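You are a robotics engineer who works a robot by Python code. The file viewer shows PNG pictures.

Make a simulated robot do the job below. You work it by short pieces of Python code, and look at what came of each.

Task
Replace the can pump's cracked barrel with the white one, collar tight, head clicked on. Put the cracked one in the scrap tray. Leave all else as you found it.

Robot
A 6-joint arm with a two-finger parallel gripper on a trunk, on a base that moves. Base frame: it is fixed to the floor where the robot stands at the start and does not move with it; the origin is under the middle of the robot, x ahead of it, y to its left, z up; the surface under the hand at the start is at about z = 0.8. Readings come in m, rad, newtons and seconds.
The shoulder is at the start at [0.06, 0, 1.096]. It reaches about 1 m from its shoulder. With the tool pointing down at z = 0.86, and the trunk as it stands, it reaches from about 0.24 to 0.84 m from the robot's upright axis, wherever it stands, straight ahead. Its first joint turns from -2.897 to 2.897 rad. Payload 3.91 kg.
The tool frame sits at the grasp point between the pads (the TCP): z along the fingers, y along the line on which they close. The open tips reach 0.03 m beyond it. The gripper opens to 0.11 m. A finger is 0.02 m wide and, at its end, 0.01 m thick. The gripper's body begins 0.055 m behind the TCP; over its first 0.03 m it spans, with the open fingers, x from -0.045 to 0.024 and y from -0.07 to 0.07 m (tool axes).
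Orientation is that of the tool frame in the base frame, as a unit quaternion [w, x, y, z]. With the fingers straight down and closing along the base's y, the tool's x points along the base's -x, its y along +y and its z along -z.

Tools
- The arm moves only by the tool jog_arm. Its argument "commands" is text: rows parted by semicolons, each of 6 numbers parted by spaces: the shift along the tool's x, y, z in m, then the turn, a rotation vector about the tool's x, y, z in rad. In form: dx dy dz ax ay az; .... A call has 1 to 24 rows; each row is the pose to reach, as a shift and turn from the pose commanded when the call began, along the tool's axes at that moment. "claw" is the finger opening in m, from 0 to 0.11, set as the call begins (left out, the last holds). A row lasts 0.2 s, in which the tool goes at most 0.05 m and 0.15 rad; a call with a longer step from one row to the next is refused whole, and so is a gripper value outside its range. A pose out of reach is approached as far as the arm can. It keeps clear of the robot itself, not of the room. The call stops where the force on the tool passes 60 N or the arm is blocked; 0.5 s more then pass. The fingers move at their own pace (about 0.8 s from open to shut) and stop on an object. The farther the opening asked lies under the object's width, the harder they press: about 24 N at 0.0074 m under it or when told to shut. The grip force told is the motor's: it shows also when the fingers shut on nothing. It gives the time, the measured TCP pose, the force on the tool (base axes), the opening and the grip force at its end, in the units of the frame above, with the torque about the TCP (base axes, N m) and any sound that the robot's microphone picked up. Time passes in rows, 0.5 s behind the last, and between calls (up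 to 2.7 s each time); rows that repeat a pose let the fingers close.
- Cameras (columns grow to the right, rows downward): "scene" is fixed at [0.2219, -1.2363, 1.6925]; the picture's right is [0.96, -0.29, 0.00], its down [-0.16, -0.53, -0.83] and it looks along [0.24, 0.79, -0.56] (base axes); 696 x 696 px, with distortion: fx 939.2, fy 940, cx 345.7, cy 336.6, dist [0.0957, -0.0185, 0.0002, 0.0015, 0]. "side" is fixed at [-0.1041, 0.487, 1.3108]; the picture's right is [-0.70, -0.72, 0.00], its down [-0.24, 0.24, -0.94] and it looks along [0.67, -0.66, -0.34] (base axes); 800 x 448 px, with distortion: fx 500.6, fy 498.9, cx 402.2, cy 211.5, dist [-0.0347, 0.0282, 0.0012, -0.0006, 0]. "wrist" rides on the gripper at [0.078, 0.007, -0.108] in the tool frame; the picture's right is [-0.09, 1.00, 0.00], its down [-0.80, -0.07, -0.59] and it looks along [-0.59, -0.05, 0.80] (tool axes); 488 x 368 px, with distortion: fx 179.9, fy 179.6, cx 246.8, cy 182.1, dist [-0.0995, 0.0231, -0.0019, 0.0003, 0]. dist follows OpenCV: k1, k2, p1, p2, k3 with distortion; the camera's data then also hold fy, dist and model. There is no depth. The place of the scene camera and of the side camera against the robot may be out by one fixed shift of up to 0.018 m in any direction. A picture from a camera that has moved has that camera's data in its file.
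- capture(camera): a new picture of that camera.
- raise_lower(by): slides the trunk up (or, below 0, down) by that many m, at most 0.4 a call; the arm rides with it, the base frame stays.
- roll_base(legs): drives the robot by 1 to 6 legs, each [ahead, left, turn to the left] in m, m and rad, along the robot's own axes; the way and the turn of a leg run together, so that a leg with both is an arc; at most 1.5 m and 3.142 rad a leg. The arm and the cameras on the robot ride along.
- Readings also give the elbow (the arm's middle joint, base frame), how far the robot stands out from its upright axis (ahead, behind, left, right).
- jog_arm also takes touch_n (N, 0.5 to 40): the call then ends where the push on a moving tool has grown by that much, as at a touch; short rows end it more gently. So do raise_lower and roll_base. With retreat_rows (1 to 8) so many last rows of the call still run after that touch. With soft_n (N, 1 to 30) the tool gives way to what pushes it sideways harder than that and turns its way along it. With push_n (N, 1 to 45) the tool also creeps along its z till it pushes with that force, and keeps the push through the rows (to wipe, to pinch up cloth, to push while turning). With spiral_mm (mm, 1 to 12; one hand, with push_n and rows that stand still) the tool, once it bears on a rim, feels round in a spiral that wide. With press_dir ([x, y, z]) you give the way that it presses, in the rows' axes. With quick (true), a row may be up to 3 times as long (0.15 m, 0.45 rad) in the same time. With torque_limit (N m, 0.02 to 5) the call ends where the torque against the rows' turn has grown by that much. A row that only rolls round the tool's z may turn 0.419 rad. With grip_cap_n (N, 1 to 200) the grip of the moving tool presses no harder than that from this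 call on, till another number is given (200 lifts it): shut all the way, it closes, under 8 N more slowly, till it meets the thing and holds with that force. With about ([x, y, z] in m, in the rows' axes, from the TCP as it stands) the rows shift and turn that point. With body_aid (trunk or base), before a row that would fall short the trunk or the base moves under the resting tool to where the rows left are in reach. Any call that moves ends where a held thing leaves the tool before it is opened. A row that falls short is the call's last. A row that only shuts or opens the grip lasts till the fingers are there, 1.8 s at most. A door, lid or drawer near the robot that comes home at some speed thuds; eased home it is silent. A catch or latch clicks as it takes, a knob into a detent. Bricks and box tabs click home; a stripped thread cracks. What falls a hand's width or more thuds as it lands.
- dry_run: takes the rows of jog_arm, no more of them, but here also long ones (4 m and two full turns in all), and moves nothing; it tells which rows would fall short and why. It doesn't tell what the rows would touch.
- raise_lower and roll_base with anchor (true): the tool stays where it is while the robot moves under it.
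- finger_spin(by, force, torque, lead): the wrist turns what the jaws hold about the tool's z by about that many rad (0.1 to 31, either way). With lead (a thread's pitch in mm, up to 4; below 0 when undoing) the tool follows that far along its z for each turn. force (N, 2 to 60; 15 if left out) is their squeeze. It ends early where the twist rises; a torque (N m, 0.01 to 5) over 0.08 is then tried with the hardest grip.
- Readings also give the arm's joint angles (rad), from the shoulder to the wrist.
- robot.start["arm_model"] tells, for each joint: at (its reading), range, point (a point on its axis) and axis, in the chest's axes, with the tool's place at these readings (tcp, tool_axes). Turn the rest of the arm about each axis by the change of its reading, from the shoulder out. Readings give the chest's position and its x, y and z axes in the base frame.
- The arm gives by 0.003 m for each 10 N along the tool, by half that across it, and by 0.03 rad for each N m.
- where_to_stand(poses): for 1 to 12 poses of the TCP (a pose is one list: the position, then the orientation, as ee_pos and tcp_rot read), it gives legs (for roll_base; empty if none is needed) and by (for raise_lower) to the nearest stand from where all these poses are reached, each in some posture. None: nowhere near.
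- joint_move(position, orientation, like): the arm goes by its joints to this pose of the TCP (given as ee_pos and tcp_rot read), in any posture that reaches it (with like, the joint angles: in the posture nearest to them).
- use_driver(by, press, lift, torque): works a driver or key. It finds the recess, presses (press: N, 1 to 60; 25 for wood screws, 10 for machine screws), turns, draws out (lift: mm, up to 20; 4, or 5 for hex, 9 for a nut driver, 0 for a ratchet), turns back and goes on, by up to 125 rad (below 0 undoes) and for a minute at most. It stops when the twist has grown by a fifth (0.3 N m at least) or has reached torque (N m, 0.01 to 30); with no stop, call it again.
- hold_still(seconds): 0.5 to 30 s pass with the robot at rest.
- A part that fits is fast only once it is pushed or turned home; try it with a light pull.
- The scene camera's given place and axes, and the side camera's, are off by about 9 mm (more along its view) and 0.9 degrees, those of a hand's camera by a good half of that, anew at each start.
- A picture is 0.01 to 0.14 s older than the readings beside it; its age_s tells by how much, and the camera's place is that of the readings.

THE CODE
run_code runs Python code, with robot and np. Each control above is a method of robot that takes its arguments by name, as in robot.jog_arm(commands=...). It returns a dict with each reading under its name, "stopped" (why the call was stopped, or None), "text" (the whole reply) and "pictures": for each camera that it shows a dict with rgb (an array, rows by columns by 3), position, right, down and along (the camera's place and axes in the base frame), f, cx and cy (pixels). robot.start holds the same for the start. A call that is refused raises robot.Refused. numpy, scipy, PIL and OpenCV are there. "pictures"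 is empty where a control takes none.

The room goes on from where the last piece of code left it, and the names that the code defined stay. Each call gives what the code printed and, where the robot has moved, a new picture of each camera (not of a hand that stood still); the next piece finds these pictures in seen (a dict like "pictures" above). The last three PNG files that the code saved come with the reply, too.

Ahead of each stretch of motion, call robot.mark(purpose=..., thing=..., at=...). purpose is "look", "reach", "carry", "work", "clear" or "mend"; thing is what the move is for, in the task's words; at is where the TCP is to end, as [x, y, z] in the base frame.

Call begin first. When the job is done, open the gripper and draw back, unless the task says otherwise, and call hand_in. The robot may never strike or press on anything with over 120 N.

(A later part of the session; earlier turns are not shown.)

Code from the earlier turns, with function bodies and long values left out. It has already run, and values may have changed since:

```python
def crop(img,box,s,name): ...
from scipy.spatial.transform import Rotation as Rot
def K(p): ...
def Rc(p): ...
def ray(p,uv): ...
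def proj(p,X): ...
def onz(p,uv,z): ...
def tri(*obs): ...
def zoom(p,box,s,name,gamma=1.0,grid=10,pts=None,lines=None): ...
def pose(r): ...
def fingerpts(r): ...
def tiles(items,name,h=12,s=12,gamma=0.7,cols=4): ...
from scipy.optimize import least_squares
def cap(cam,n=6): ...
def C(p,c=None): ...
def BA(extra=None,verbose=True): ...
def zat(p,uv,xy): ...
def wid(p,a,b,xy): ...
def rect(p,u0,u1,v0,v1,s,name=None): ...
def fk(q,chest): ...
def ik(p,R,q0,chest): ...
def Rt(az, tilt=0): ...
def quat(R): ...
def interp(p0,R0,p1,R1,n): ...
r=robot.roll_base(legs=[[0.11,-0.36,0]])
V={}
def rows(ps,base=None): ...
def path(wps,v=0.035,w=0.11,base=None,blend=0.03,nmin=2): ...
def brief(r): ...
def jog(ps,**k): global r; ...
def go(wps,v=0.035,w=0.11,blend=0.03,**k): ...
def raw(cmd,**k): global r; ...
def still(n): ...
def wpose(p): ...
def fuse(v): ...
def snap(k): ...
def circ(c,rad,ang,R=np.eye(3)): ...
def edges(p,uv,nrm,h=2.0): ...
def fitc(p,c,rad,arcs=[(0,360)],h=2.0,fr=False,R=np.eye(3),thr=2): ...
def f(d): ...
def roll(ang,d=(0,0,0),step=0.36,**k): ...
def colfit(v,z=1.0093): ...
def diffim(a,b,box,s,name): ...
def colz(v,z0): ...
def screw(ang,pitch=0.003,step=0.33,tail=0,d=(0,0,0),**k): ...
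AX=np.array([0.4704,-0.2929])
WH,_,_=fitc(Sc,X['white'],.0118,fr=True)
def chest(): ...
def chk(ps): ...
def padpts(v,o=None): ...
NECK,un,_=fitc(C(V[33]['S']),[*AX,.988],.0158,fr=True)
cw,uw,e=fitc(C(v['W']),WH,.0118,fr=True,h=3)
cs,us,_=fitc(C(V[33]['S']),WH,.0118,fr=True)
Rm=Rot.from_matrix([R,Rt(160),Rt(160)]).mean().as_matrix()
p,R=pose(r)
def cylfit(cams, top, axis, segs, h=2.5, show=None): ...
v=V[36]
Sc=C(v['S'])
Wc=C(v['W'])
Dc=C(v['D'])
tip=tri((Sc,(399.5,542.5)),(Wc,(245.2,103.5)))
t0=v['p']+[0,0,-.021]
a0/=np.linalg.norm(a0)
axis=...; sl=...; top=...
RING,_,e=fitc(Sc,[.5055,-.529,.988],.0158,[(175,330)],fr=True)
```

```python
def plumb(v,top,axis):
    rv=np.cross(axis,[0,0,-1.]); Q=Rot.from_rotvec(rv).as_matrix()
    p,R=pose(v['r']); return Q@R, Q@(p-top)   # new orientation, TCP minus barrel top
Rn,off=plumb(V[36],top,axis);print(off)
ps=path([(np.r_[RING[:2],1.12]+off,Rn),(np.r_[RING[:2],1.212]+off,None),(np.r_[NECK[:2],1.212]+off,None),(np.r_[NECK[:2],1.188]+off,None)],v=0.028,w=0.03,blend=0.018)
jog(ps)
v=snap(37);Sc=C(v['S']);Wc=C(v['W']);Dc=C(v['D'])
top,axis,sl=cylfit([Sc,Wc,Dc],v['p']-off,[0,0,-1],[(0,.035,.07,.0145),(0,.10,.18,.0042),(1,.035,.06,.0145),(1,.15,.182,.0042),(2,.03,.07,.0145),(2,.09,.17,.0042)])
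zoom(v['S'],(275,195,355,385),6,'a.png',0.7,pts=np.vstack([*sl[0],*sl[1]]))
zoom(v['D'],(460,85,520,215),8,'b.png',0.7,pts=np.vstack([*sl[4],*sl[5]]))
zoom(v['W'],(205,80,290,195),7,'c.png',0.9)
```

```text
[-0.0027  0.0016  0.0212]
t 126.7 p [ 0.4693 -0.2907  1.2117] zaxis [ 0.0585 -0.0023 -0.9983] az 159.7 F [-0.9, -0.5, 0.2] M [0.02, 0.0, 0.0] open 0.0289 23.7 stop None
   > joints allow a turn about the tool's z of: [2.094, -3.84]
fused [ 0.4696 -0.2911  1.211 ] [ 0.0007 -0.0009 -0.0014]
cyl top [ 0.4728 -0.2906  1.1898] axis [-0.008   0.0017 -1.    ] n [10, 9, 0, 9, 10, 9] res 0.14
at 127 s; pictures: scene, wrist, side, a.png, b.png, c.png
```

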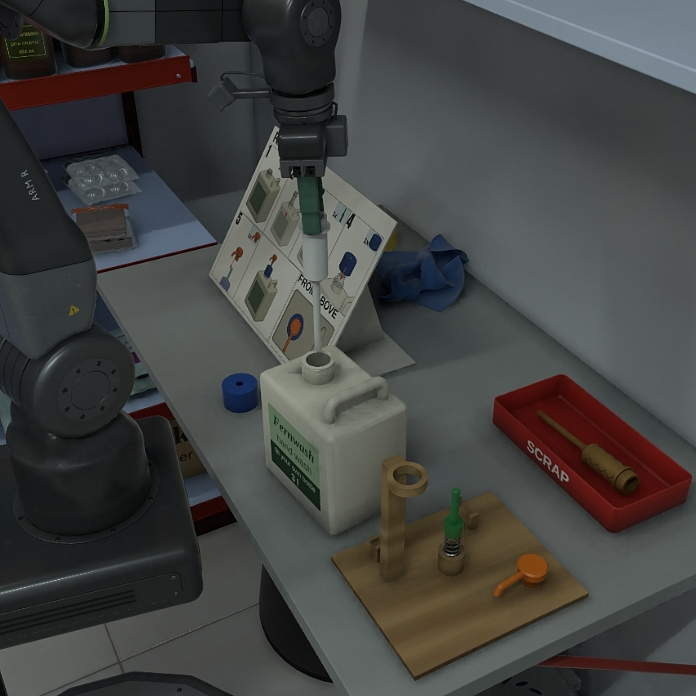

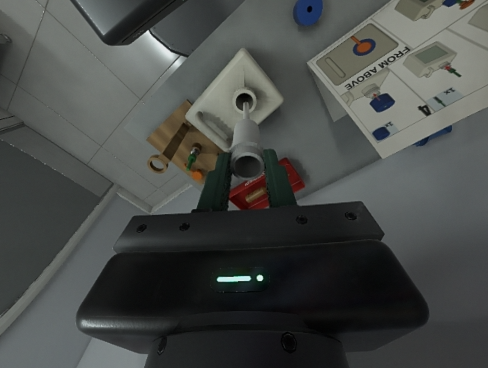

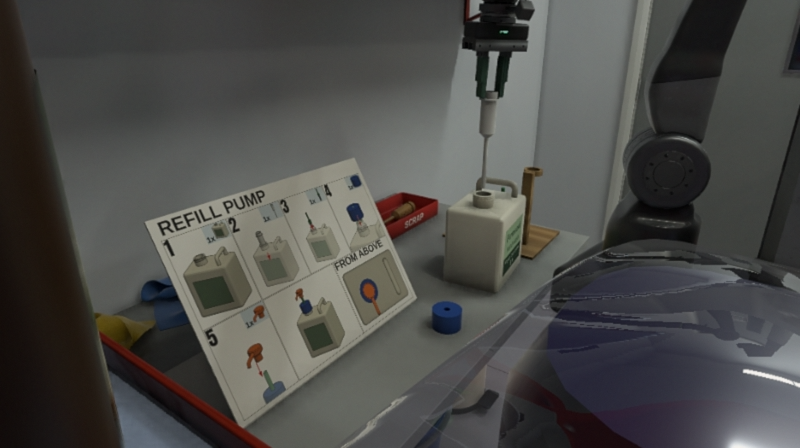

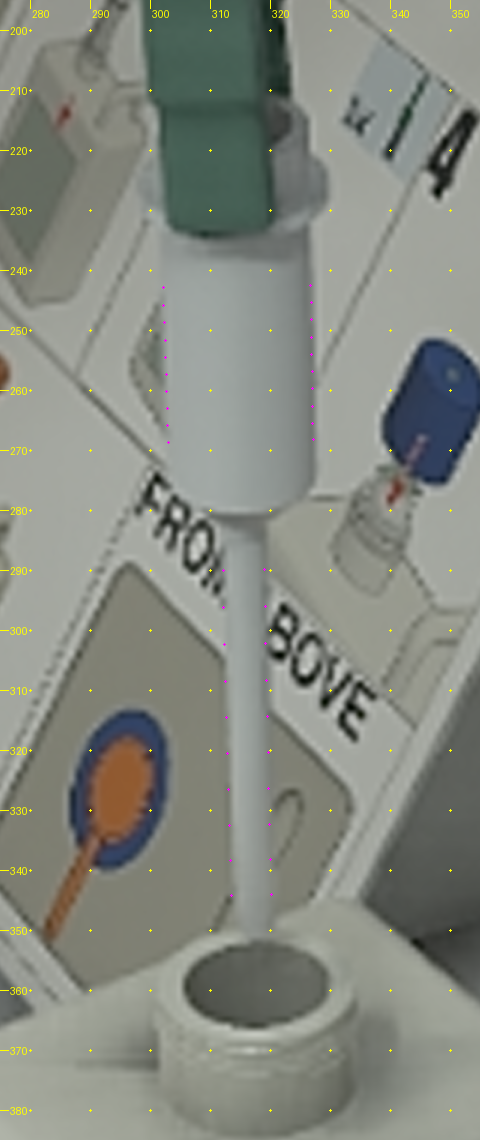

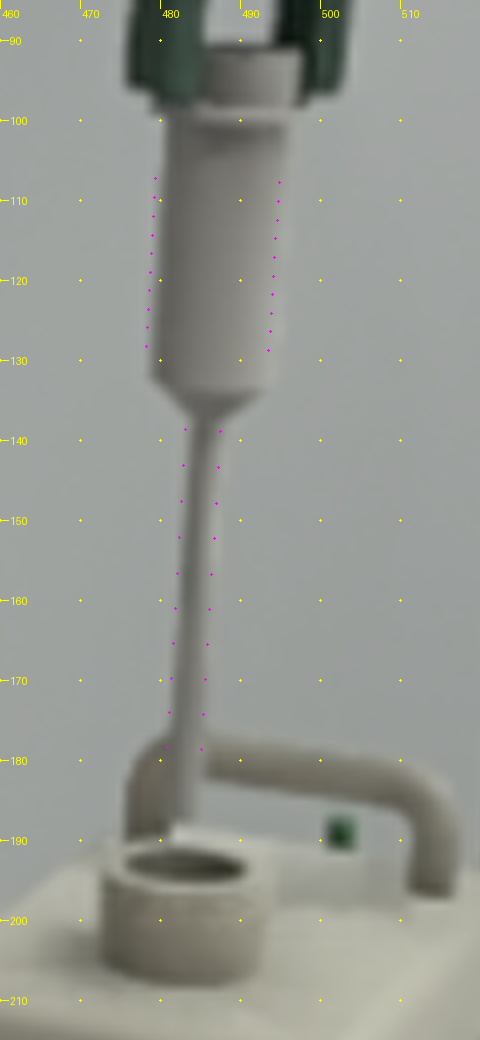

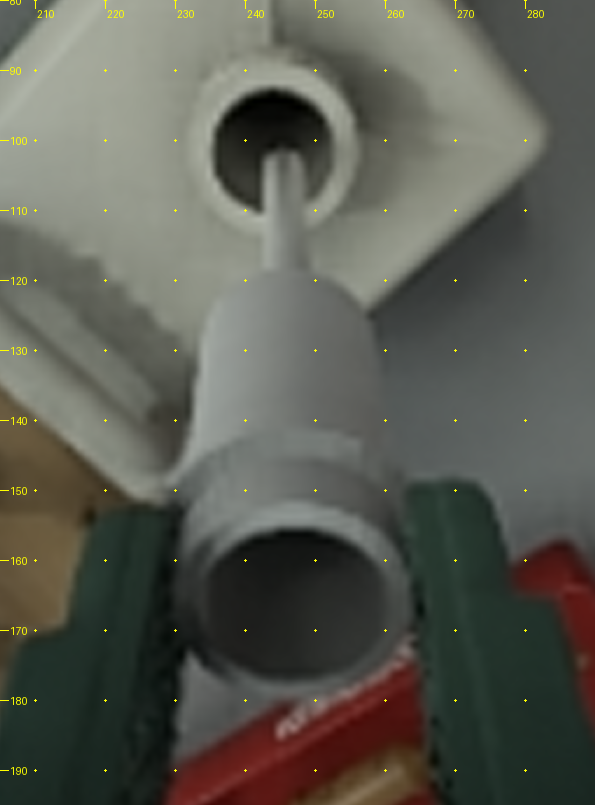

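```python
p,R=pose(r)
go([(p+[-0.0008,-0.0018,-0.02],None),(p+[-0.0008,-0.0018,-0.118],None)],v=0.02)
v=snap(38);Sc=C(v['S']);Wc=C(v['W']);Dc=C(v['D'])
top,axis,sl=cylfit([Sc,Wc,Dc],v['p']-off,[0,0,-1],[(0,.03,.068,.0145),(1,.035,.06,.0145),(2,.025,.068,.0145)])
nw_,un,e=fitc(Wc,NECK,.0158,[(100,220)]);
print('bottom-neck',top+.072*axis-NECK,'wrist neck',nw_-NECK)
zoom(v['S'],(275,275,355,385),9,'a.png',0.7,pts=np.vstack([*sl[0]]))
zoom(v['D'],(460,135,520,215),12,'b.png',0.7,pts=np.vstack([*sl[2],proj(Dc,circ(NECK,.0158,np.arange(0,360,30)))]))
zoom(v['W'],(215,95,280,185),10,'c.png',0.9,pts=np.vstack([e,*sl[1]]))
```

```text
t 128.7 p [ 0.4696 -0.2944  1.0922] zaxis [ 0.0585 -0.0023 -0.9983] az 159.7 F [0.9, -0.5, -0.7] M [0.0, 0.0, -0.02] open 0.0289 24.1 stop None
   > joints allow a turn about the tool's z of: [2.094, -3.84]
fused [ 0.4697 -0.2938  1.0924] [0.0003 0.0012 0.0003]
cyl top [ 0.4743 -0.2956  1.0712] axis [-0.0266  0.0206 -0.9994] n [7, 7, 6] res 0.09
  fit [ 0.4712 -0.2931  0.988 ] d 0.0316 px [246.14 127.2 ] n 24 rms 0.07
bottom-neck [ 0.0011 -0.0017  0.0112] wrist neck [-0.0001 -0.0007  0.    ]
at 129 s; pictures: scene, wrist, side, a.png, b.png, c.png
```

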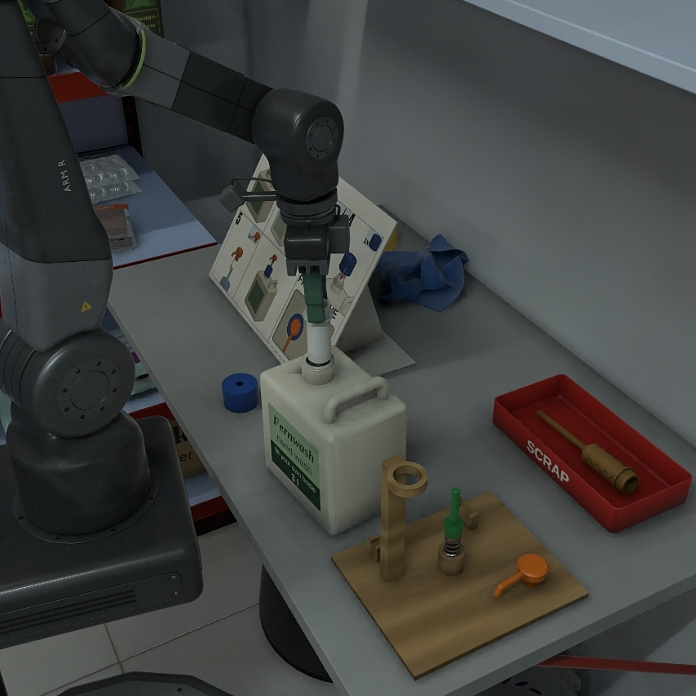

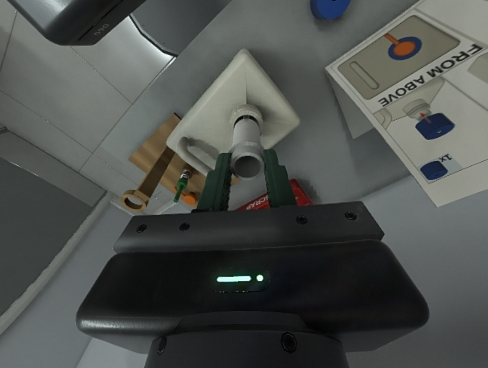

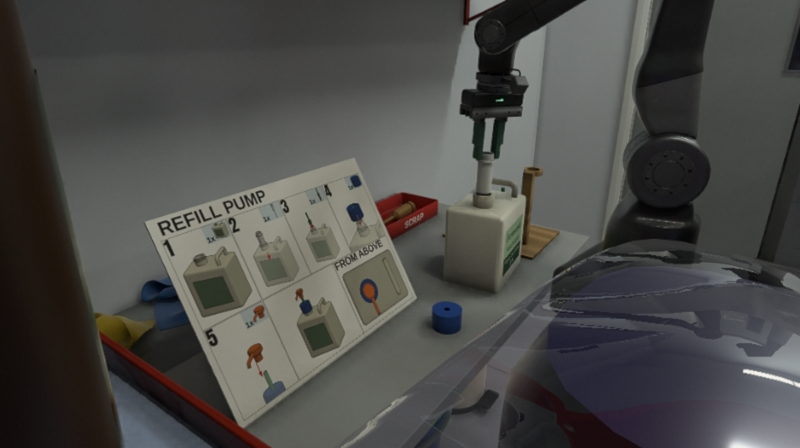

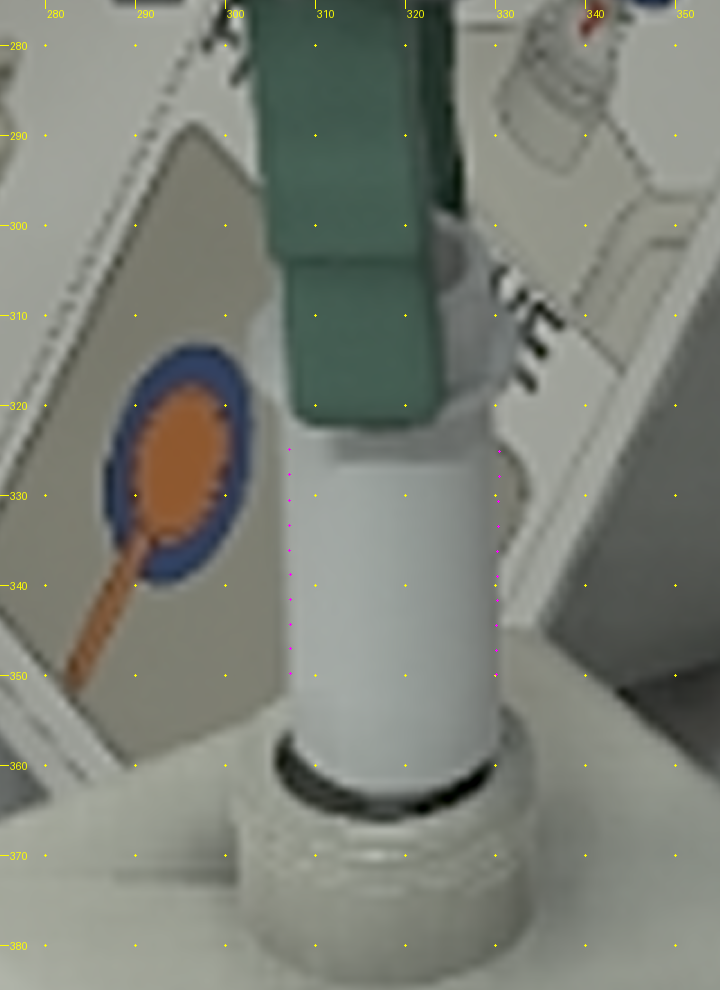

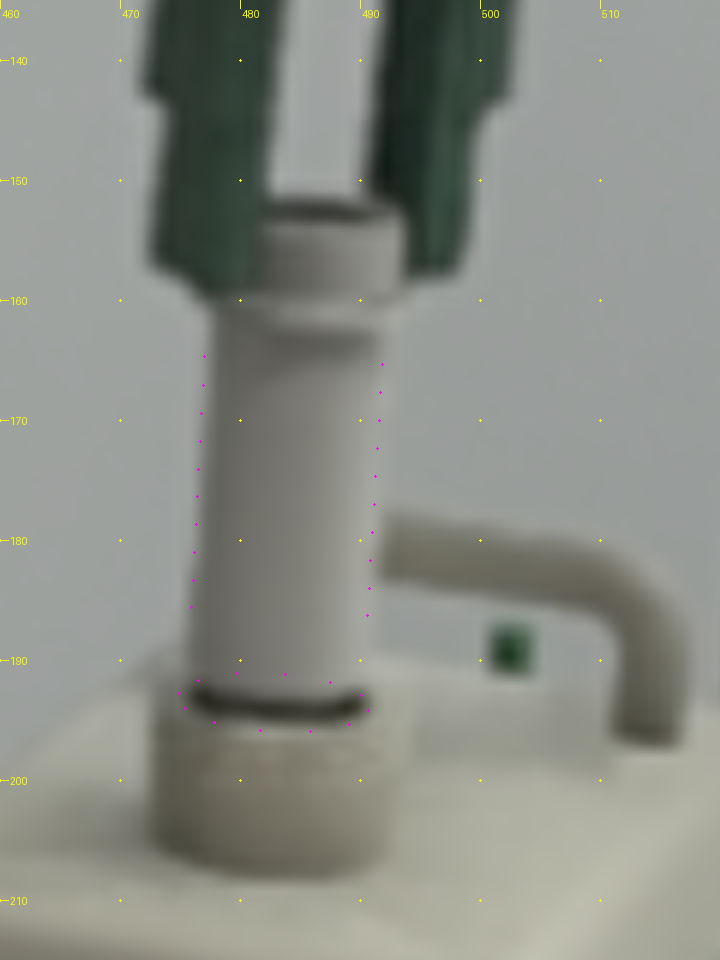

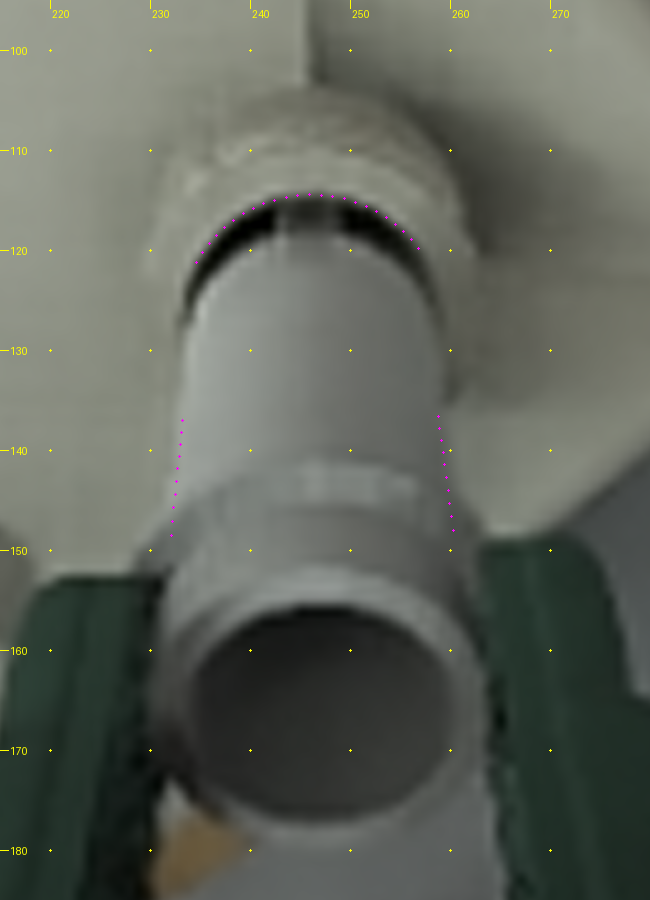

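```python
p,R=pose(r)
d=np.array([-0.0015,0.0006,0])
go([(p+d+[0,0,-.004],None),(p+d+[0,0,-0.073],None)],v=0.005,blend=.002,touch_n=4)
v=snap(39)
zoom(v['S'],(275,305,355,395),10,'a.png',0.7)
zoom(v['D'],(460,160,510,215),14,'b.png',0.7)
zoom(v['W'],(215,105,280,185),10,'c.png',0.9)
```

```text
t 132.7 p [ 0.4682 -0.2934  1.0236] zaxis [ 0.0585 -0.0023 -0.9983] az 159.7 F [0.1, -0.8, 1.3] M [-0.03, 0.0, 0.01] open 0.0289 23.9 stop stopped in row 17: the force on the tool changed by as much as was asked; the commanded pose now lies on the row's line, as far along as the tool got
   > joints allow a turn about the tool's z of: [2.094, -3.84]
   > stopped in row 17: the force on the tool changed by as much as was asked; the commanded pose now lies on the row's line, as far along as the tool got
fused [ 0.4677 -0.2936  1.0245] [-0.0011 -0.0004  0.0018]
at 133 s; pictures: scene, wrist, side, a.png, b.png, c.png
```

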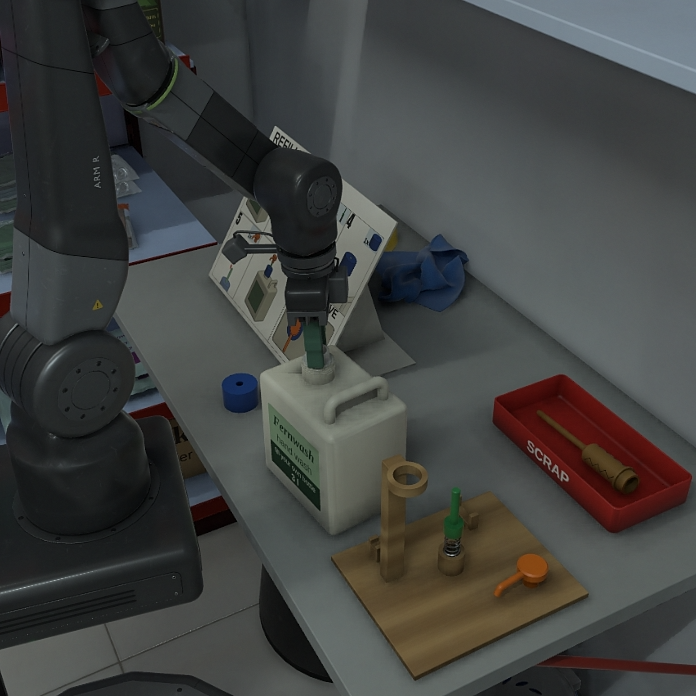

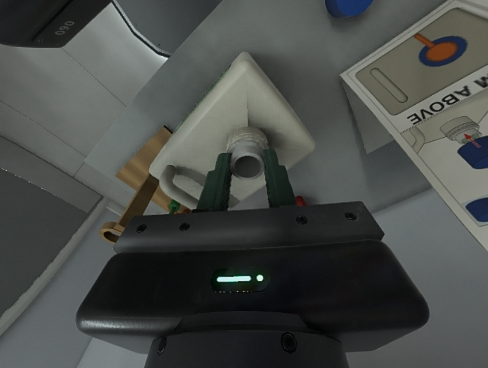

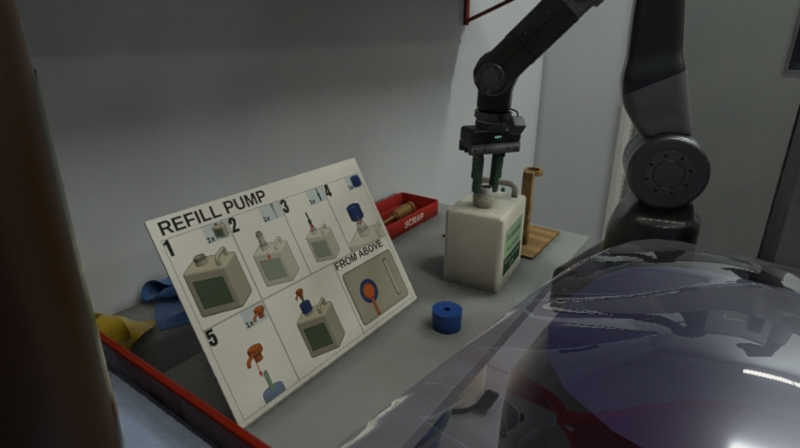

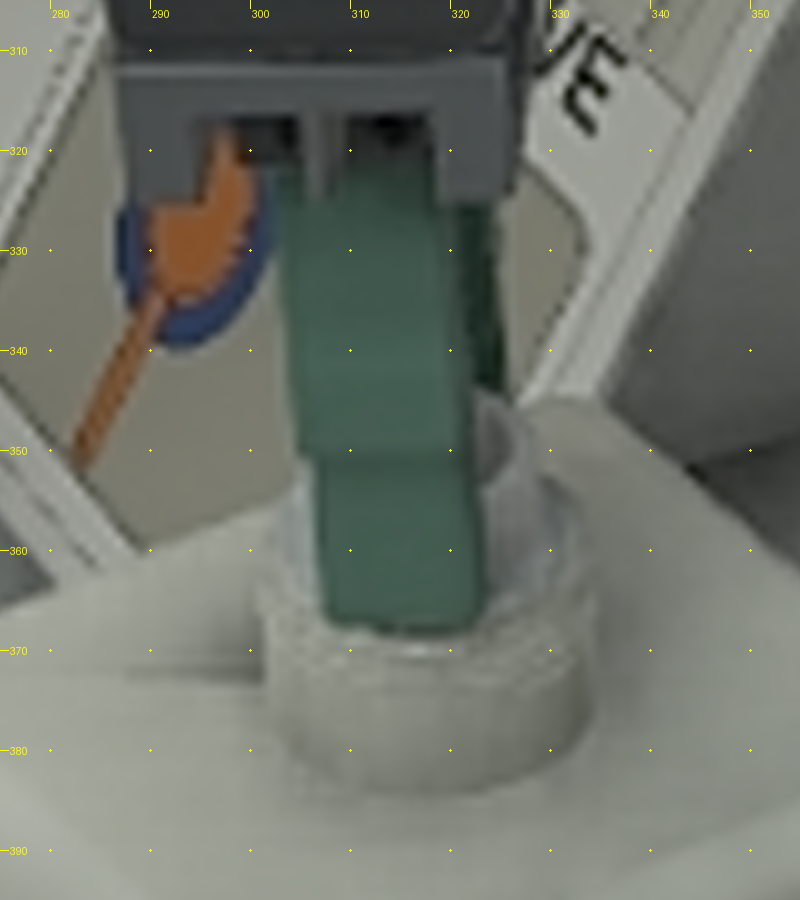

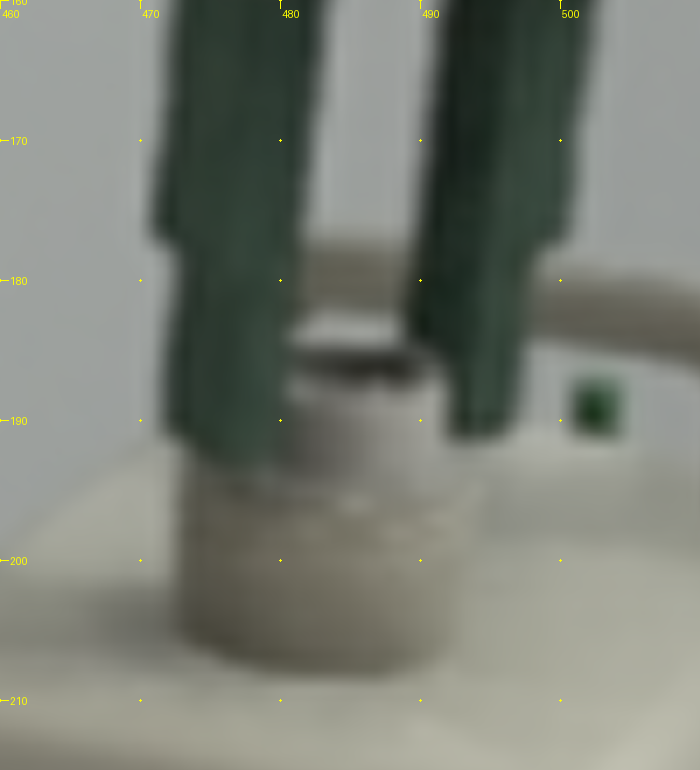

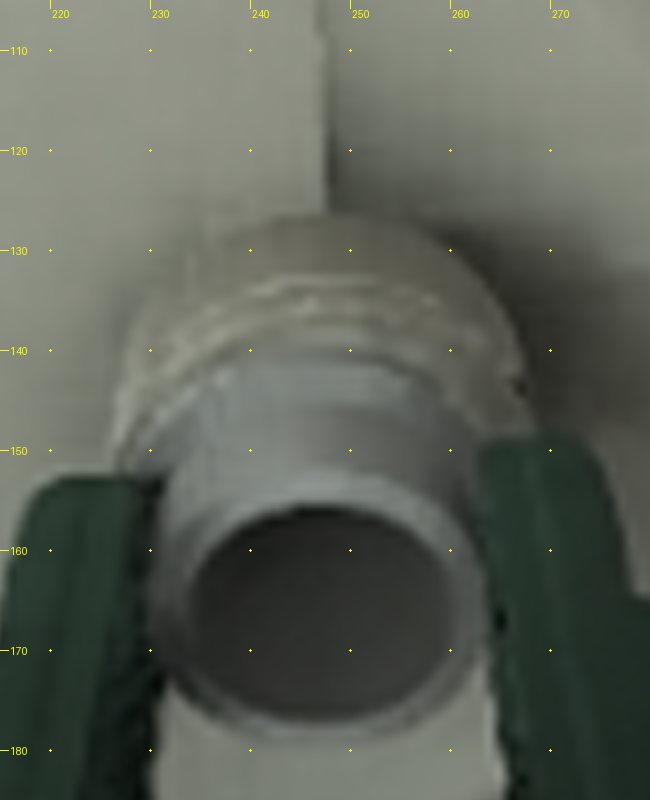

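```python
v=V[39];Sc=C(v['S']);Dc=C(v['D'])
st=tri((Sc,(455.3,490)),(Dc,(502.3,187.8)));print(st, onz(Sc,(455.3,490),0.930))
ST=onz(Sc,(455.3,490),0.930)
p,R=pose(r)
robot.mark(purpose='clear',thing='white barrel',at=list(p))
raw(still(1),claw=0.046)
robot.mark(purpose='reach',thing='plunger',at=[ST[0],ST[1],0.939])
p,R=pose(r)
go([(p+[0,0,.06],None),([ST[0],ST[1],1.075],Rt(155)),([ST[0],ST[1],0.968],None)],v=0.036,blend=0.04)
v=snap(40);Sc=C(v['S']);Wc=C(v['W'])
BAR,ub,e=fitc(Sc,[*NECK[:2],1.003],.0118,fr=True)
zoom(v['S'],(290,330,345,390),12,'a.png',0.8,pts=e)
zoom(v['W'],(215,100,280,175),11,'b.png',0.7,pts=proj(Wc,[ST,ST-[0,0,.05]]))
zoom(V[39]['S'],(425,475,485,580),9,'c.png',0.7,pts=proj(Sc,[ST-[0,0,s] for s in np.linspace(0,.12,13)]))
```

```text
(array([ 0.5732, -0.5103,  0.9289]), [0.0001, 0.0001]) [ 0.5726 -0.5114  0.93  ]
t 133.7 p [ 0.4656 -0.2922  1.0253] zaxis [ 0.0562 -0.004  -0.9984] az 159.7 F [-1.0, 0.4, 0.6] M [0.0, -0.01, -0.03] open 0.0458 0.0 stop None
   > mean force: [0.12, 0.04, 0.37]
   > joints allow a turn about the tool's z of: [2.094, -3.84]
t 137.4 p [ 0.5732 -0.5115  0.9679] zaxis [ 0.0043  0.0011 -1.    ] az 155.4 F [-0.4, 0.3, 0.5] M [-0.05, 0.01, -0.01] open 0.0458 0.0 stop None
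   > joints allow a turn about the tool's z of: [2.793, -3.142]
fused [ 0.5735 -0.5115  0.9683] [ 0.0006 -0.      0.0007]
  fit [ 0.4704 -0.2931  1.003 ] d 0.0235 px [316.86 349.8 ] n 72 rms 0.09
at 137 s; pictures: scene, wrist, side, a.png, b.png, c.png
```

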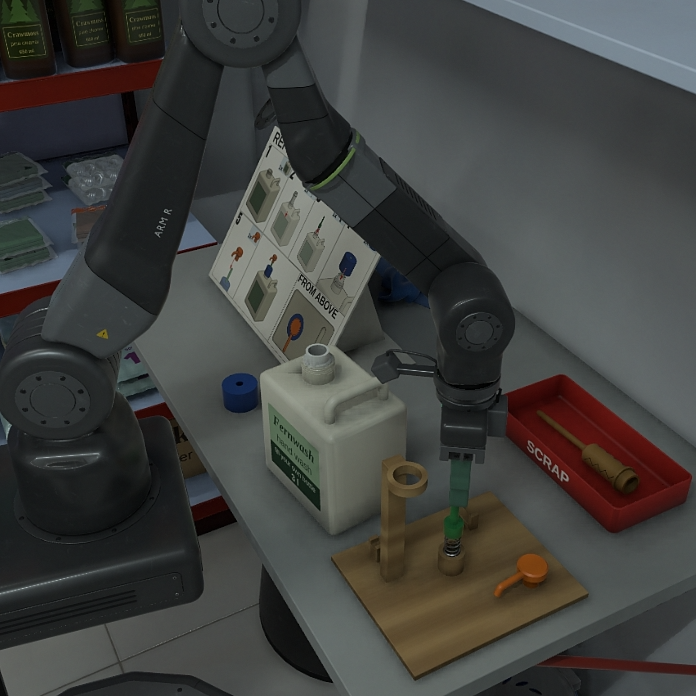

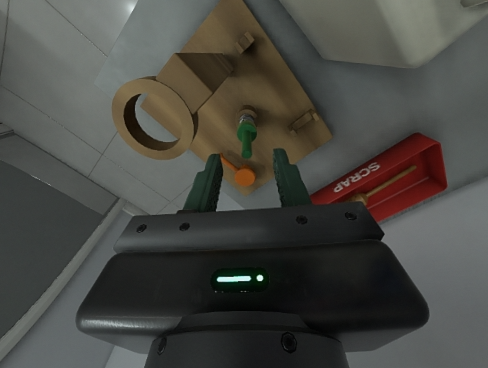

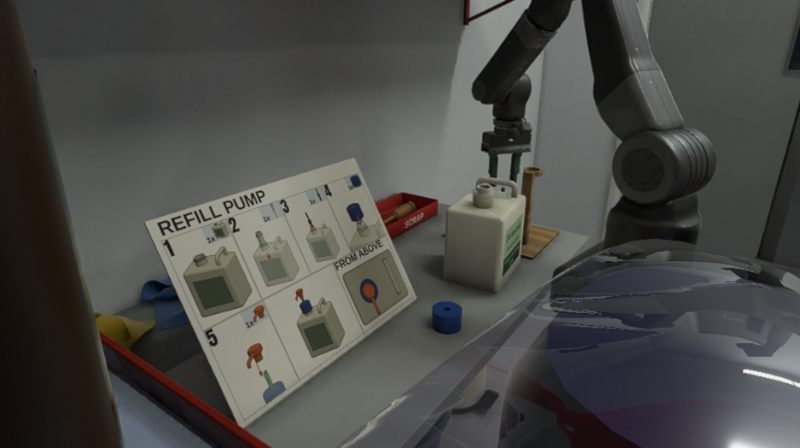

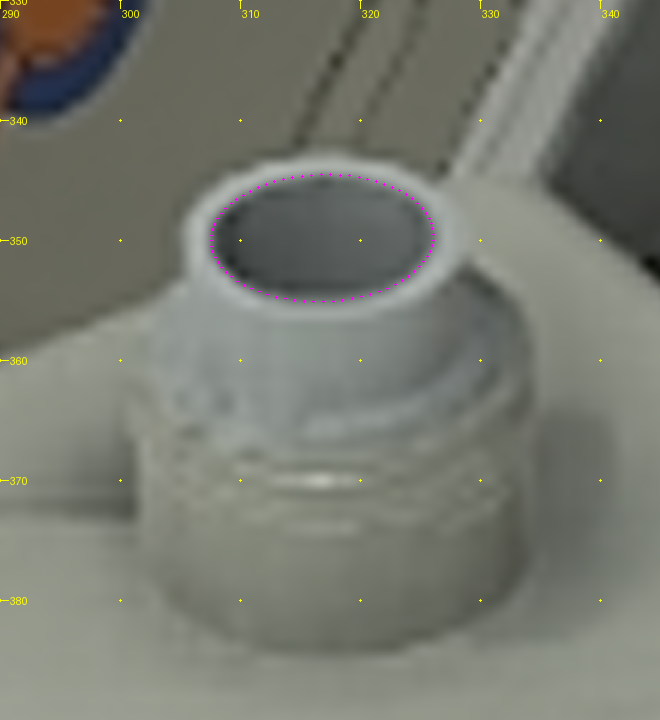

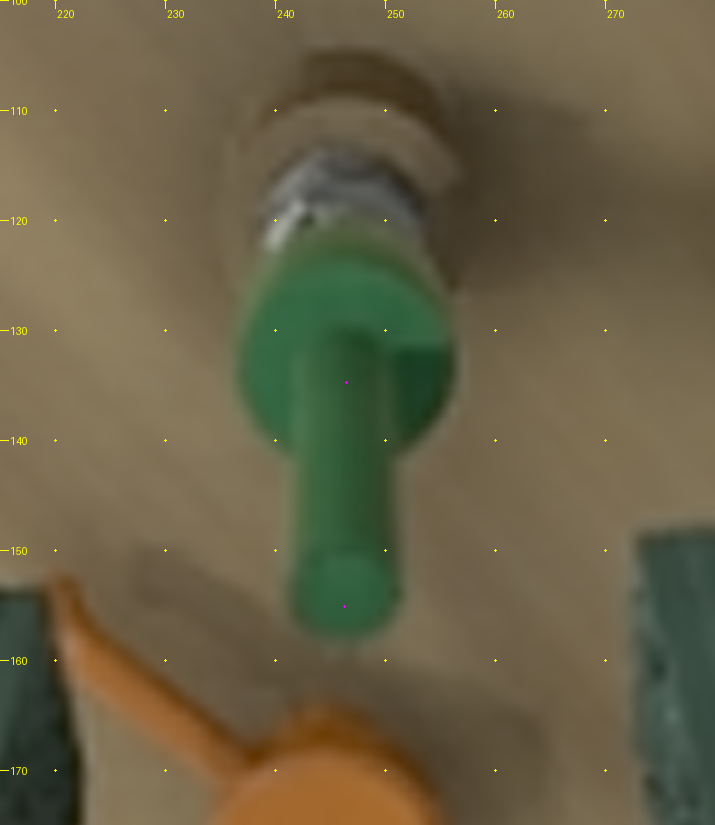

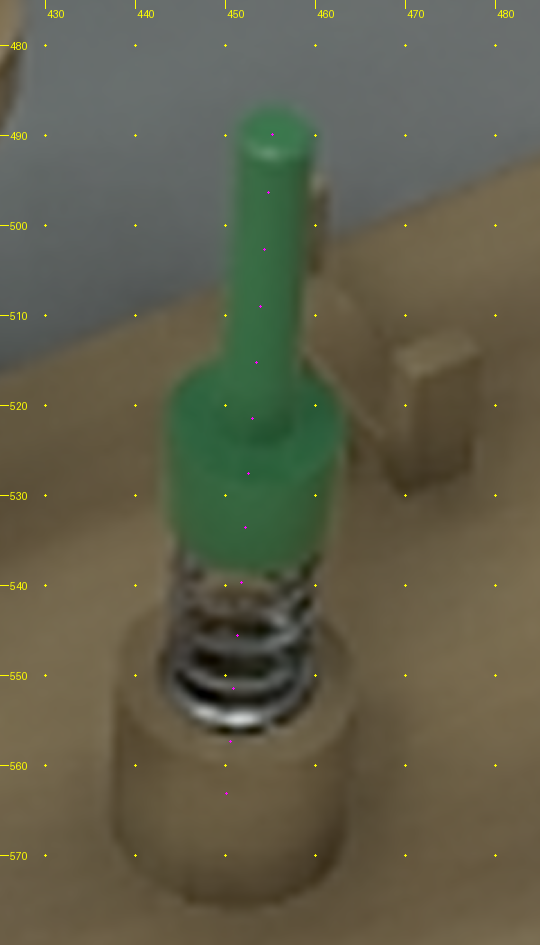

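```python
p,R=pose(r)
go([(p+[-0.0012,0.0004,-0.031],None)],v=0.012,claw=0.026)
raw(still(1),claw=0.0)
v=snap(41)
assert 0.006<r['opening']<0.011
robot.mark(purpose='carry',thing='plunger',at=[BAR[0],BAR[1],1.06])
p,R=pose(r)
go([(p+[0,0,.035],None)],v=0.008,touch_n=4)
assert not r['stopped']
p,R=pose(r)
go([([p[0],p[1],1.175],None),([BAR[0],BAR[1],1.175],Rt(155)),([BAR[0],BAR[1],1.143],None)],v=0.035,blend=0.04)
v=snap(42);Sc=C(v['S']);Wc=C(v['W']);Dc=C(v['D'])
axp=[np.r_[BAR[:2],z] for z in np.arange(1.003,1.12,.01)]
zoom(v['S'],(285,265,350,375),9,'a.png',0.7,pts=proj(Sc,axp))
zoom(v['D'],(465,125,505,205),13,'b.png',0.7,pts=proj(Dc,axp))
zoom(v['W'],(215,95,280,175),11,'c.png',0.8)
```

```text
t 138.8 p [ 0.5732 -0.511   0.936 ] zaxis [ 0.0024  0.0015 -1.    ] az 155.4 F [-0.9, -0.6, -0.2] M [0.02, 0.02, 0.03] open 0.0258 0.1 stop None
   > joints allow a turn about the tool's z of: [2.793, -3.142]
t 139.6 p [ 0.5732 -0.5112  0.9364] zaxis [ 0.0024  0.0015 -1.    ] az 155.3 F [0.4, 0.5, 0.0] M [0.0, 0.0, 0.02] open 0.0089 24.1 stop None
   > mean force: [0.18, -0.62, -0.28]
   > joints allow a turn about the tool's z of: [2.793, -3.142]
fused [ 0.574  -0.5117  0.9369] [ 0.0017 -0.0009  0.0009]
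t 141.5 p [ 0.5732 -0.5111  0.97  ] zaxis [ 0.0024  0.0015 -1.    ] az 155.4 F [-0.4, 0.3, -0.3] M [-0.02, -0.01, 0.03] open 0.0089 24.3 stop None
   > joints allow a turn about the tool's z of: [2.793, -3.142]
t 145.6 p [ 0.4715 -0.2938  1.1443] zaxis [ 0.0004  0.002  -1.    ] az 154.8 F [-0.3, 0.0, -0.3] M [-0.05, -0.03, 0.0] open 0.0089 23.6 stop None
   > joints allow a turn about the tool's z of: [2.094, -3.84]
fused [ 0.4718 -0.2939  1.1442] [ 0.0006 -0.0001 -0.0003]
at 146 s; pictures: scene, wrist, side, a.png, b.png, c.png
```

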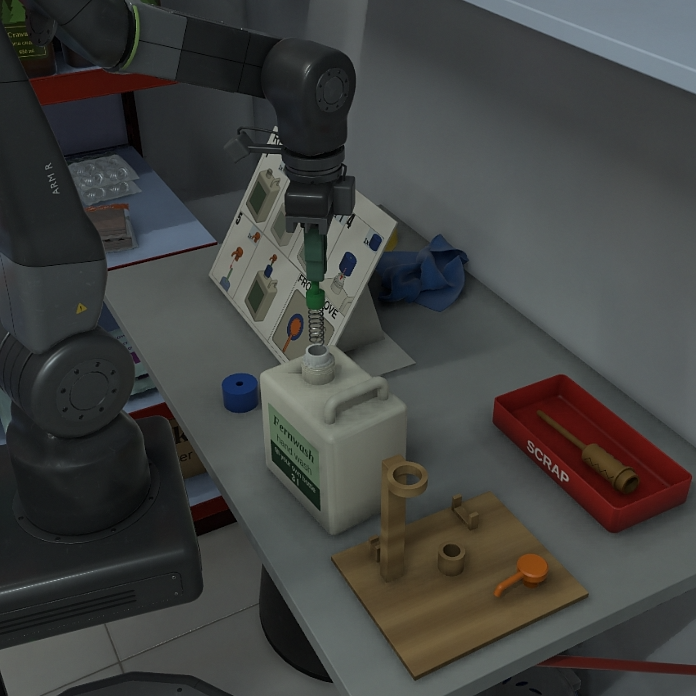

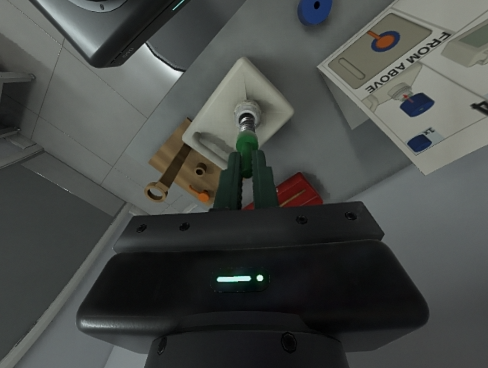

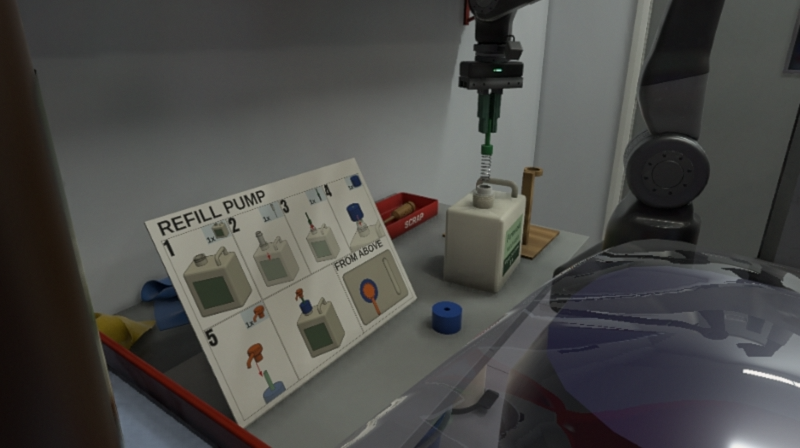

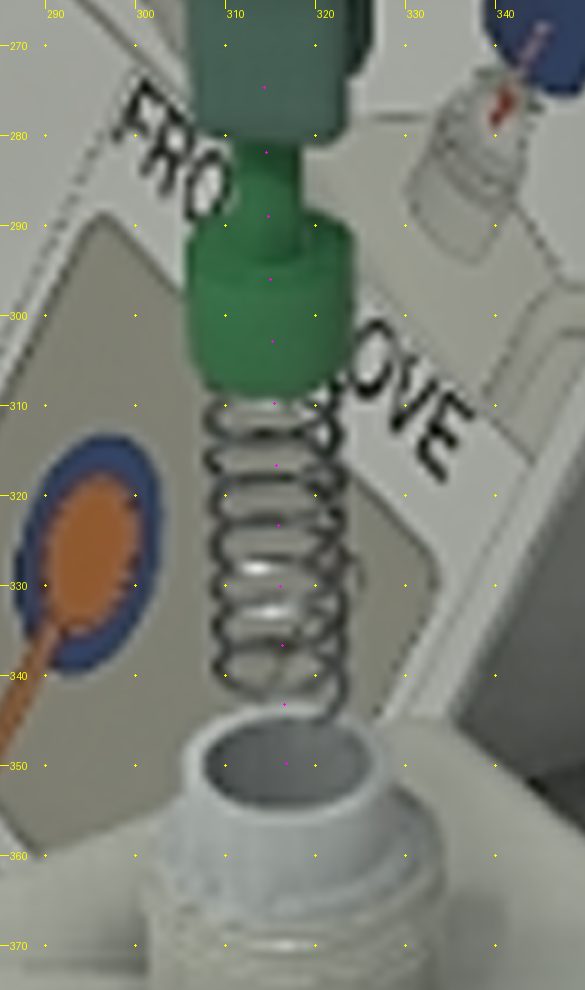

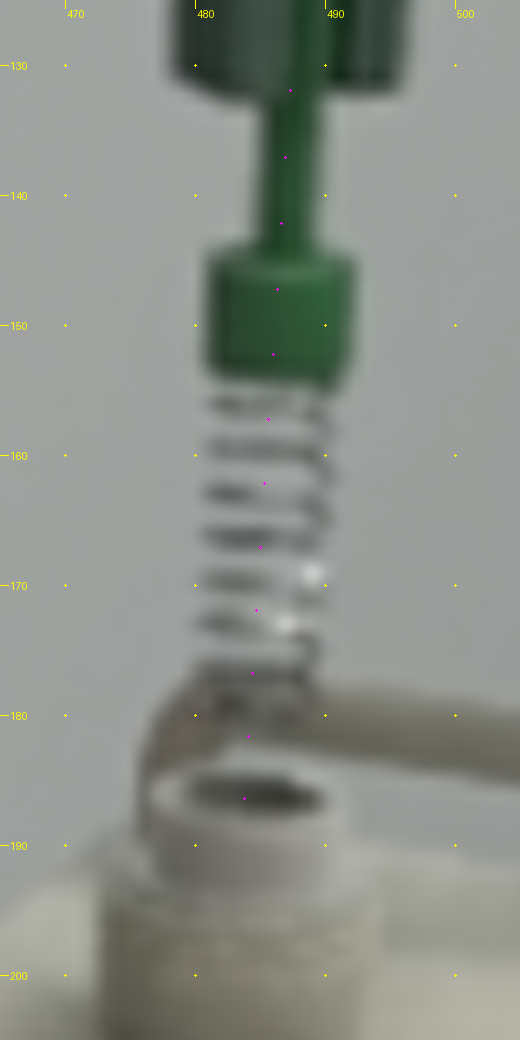

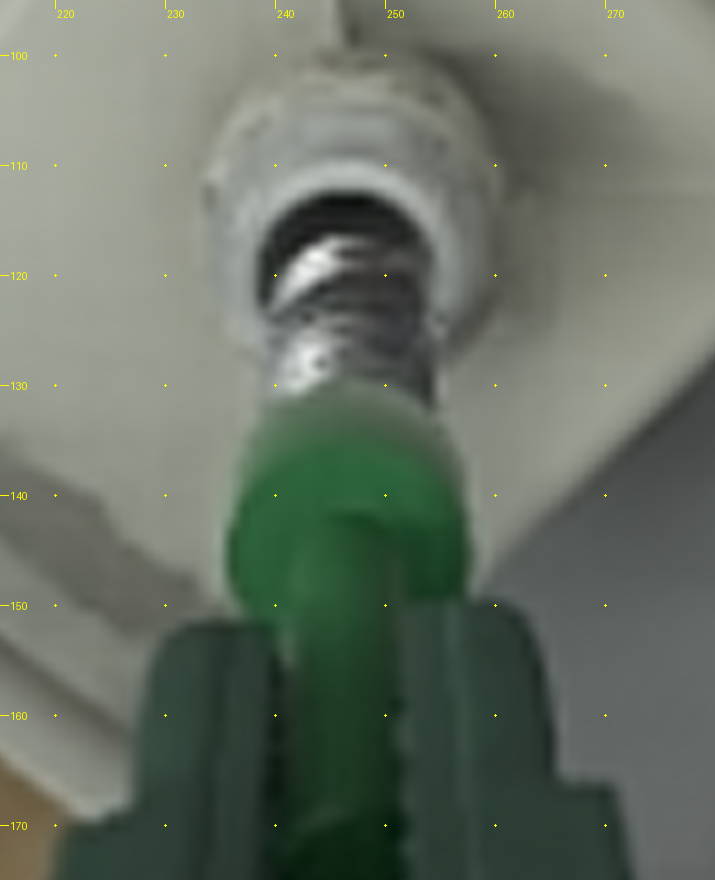

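```python
p,R=pose(r)
go([(p+[0.0002,0.0002,-0.089],None)],v=0.005,touch_n=2.5)
v=snap(43);Sc=C(v['S']);Wc=C(v['W']);Dc=C(v['D'])
zoom(v['S'],(285,305,350,385),11,'a.png',0.7,pts=proj(Sc,axp))
zoom(v['D'],(465,155,505,205),15,'b.png',0.7,pts=proj(Dc,axp))
zoom(v['W'],(215,105,280,185),11,'c.png',0.8)
```

```text
t 150.2 p [ 0.4724 -0.2928  1.0586] zaxis [-0.002   0.0004 -1.    ] az 154.8 F [0.0, 0.0, 1.0] M [0.02, 0.0, 0.0] open 0.0089 24.0 stop stopped in row 20: the force on the tool changed by as much as was asked; the commanded pose now lies on the row's line, as far along as the tool got
   > joints allow a turn about the tool's z of: [2.094, -3.84]
   > stopped in row 20: the force on the tool changed by as much as was asked; the commanded pose now lies on the row's line, as far along as the tool got
fused [ 0.4719 -0.2928  1.0584] [-0.001  -0.     -0.0003]
at 150 s; pictures: scene, wrist, side, a.png, b.png, c.png
```

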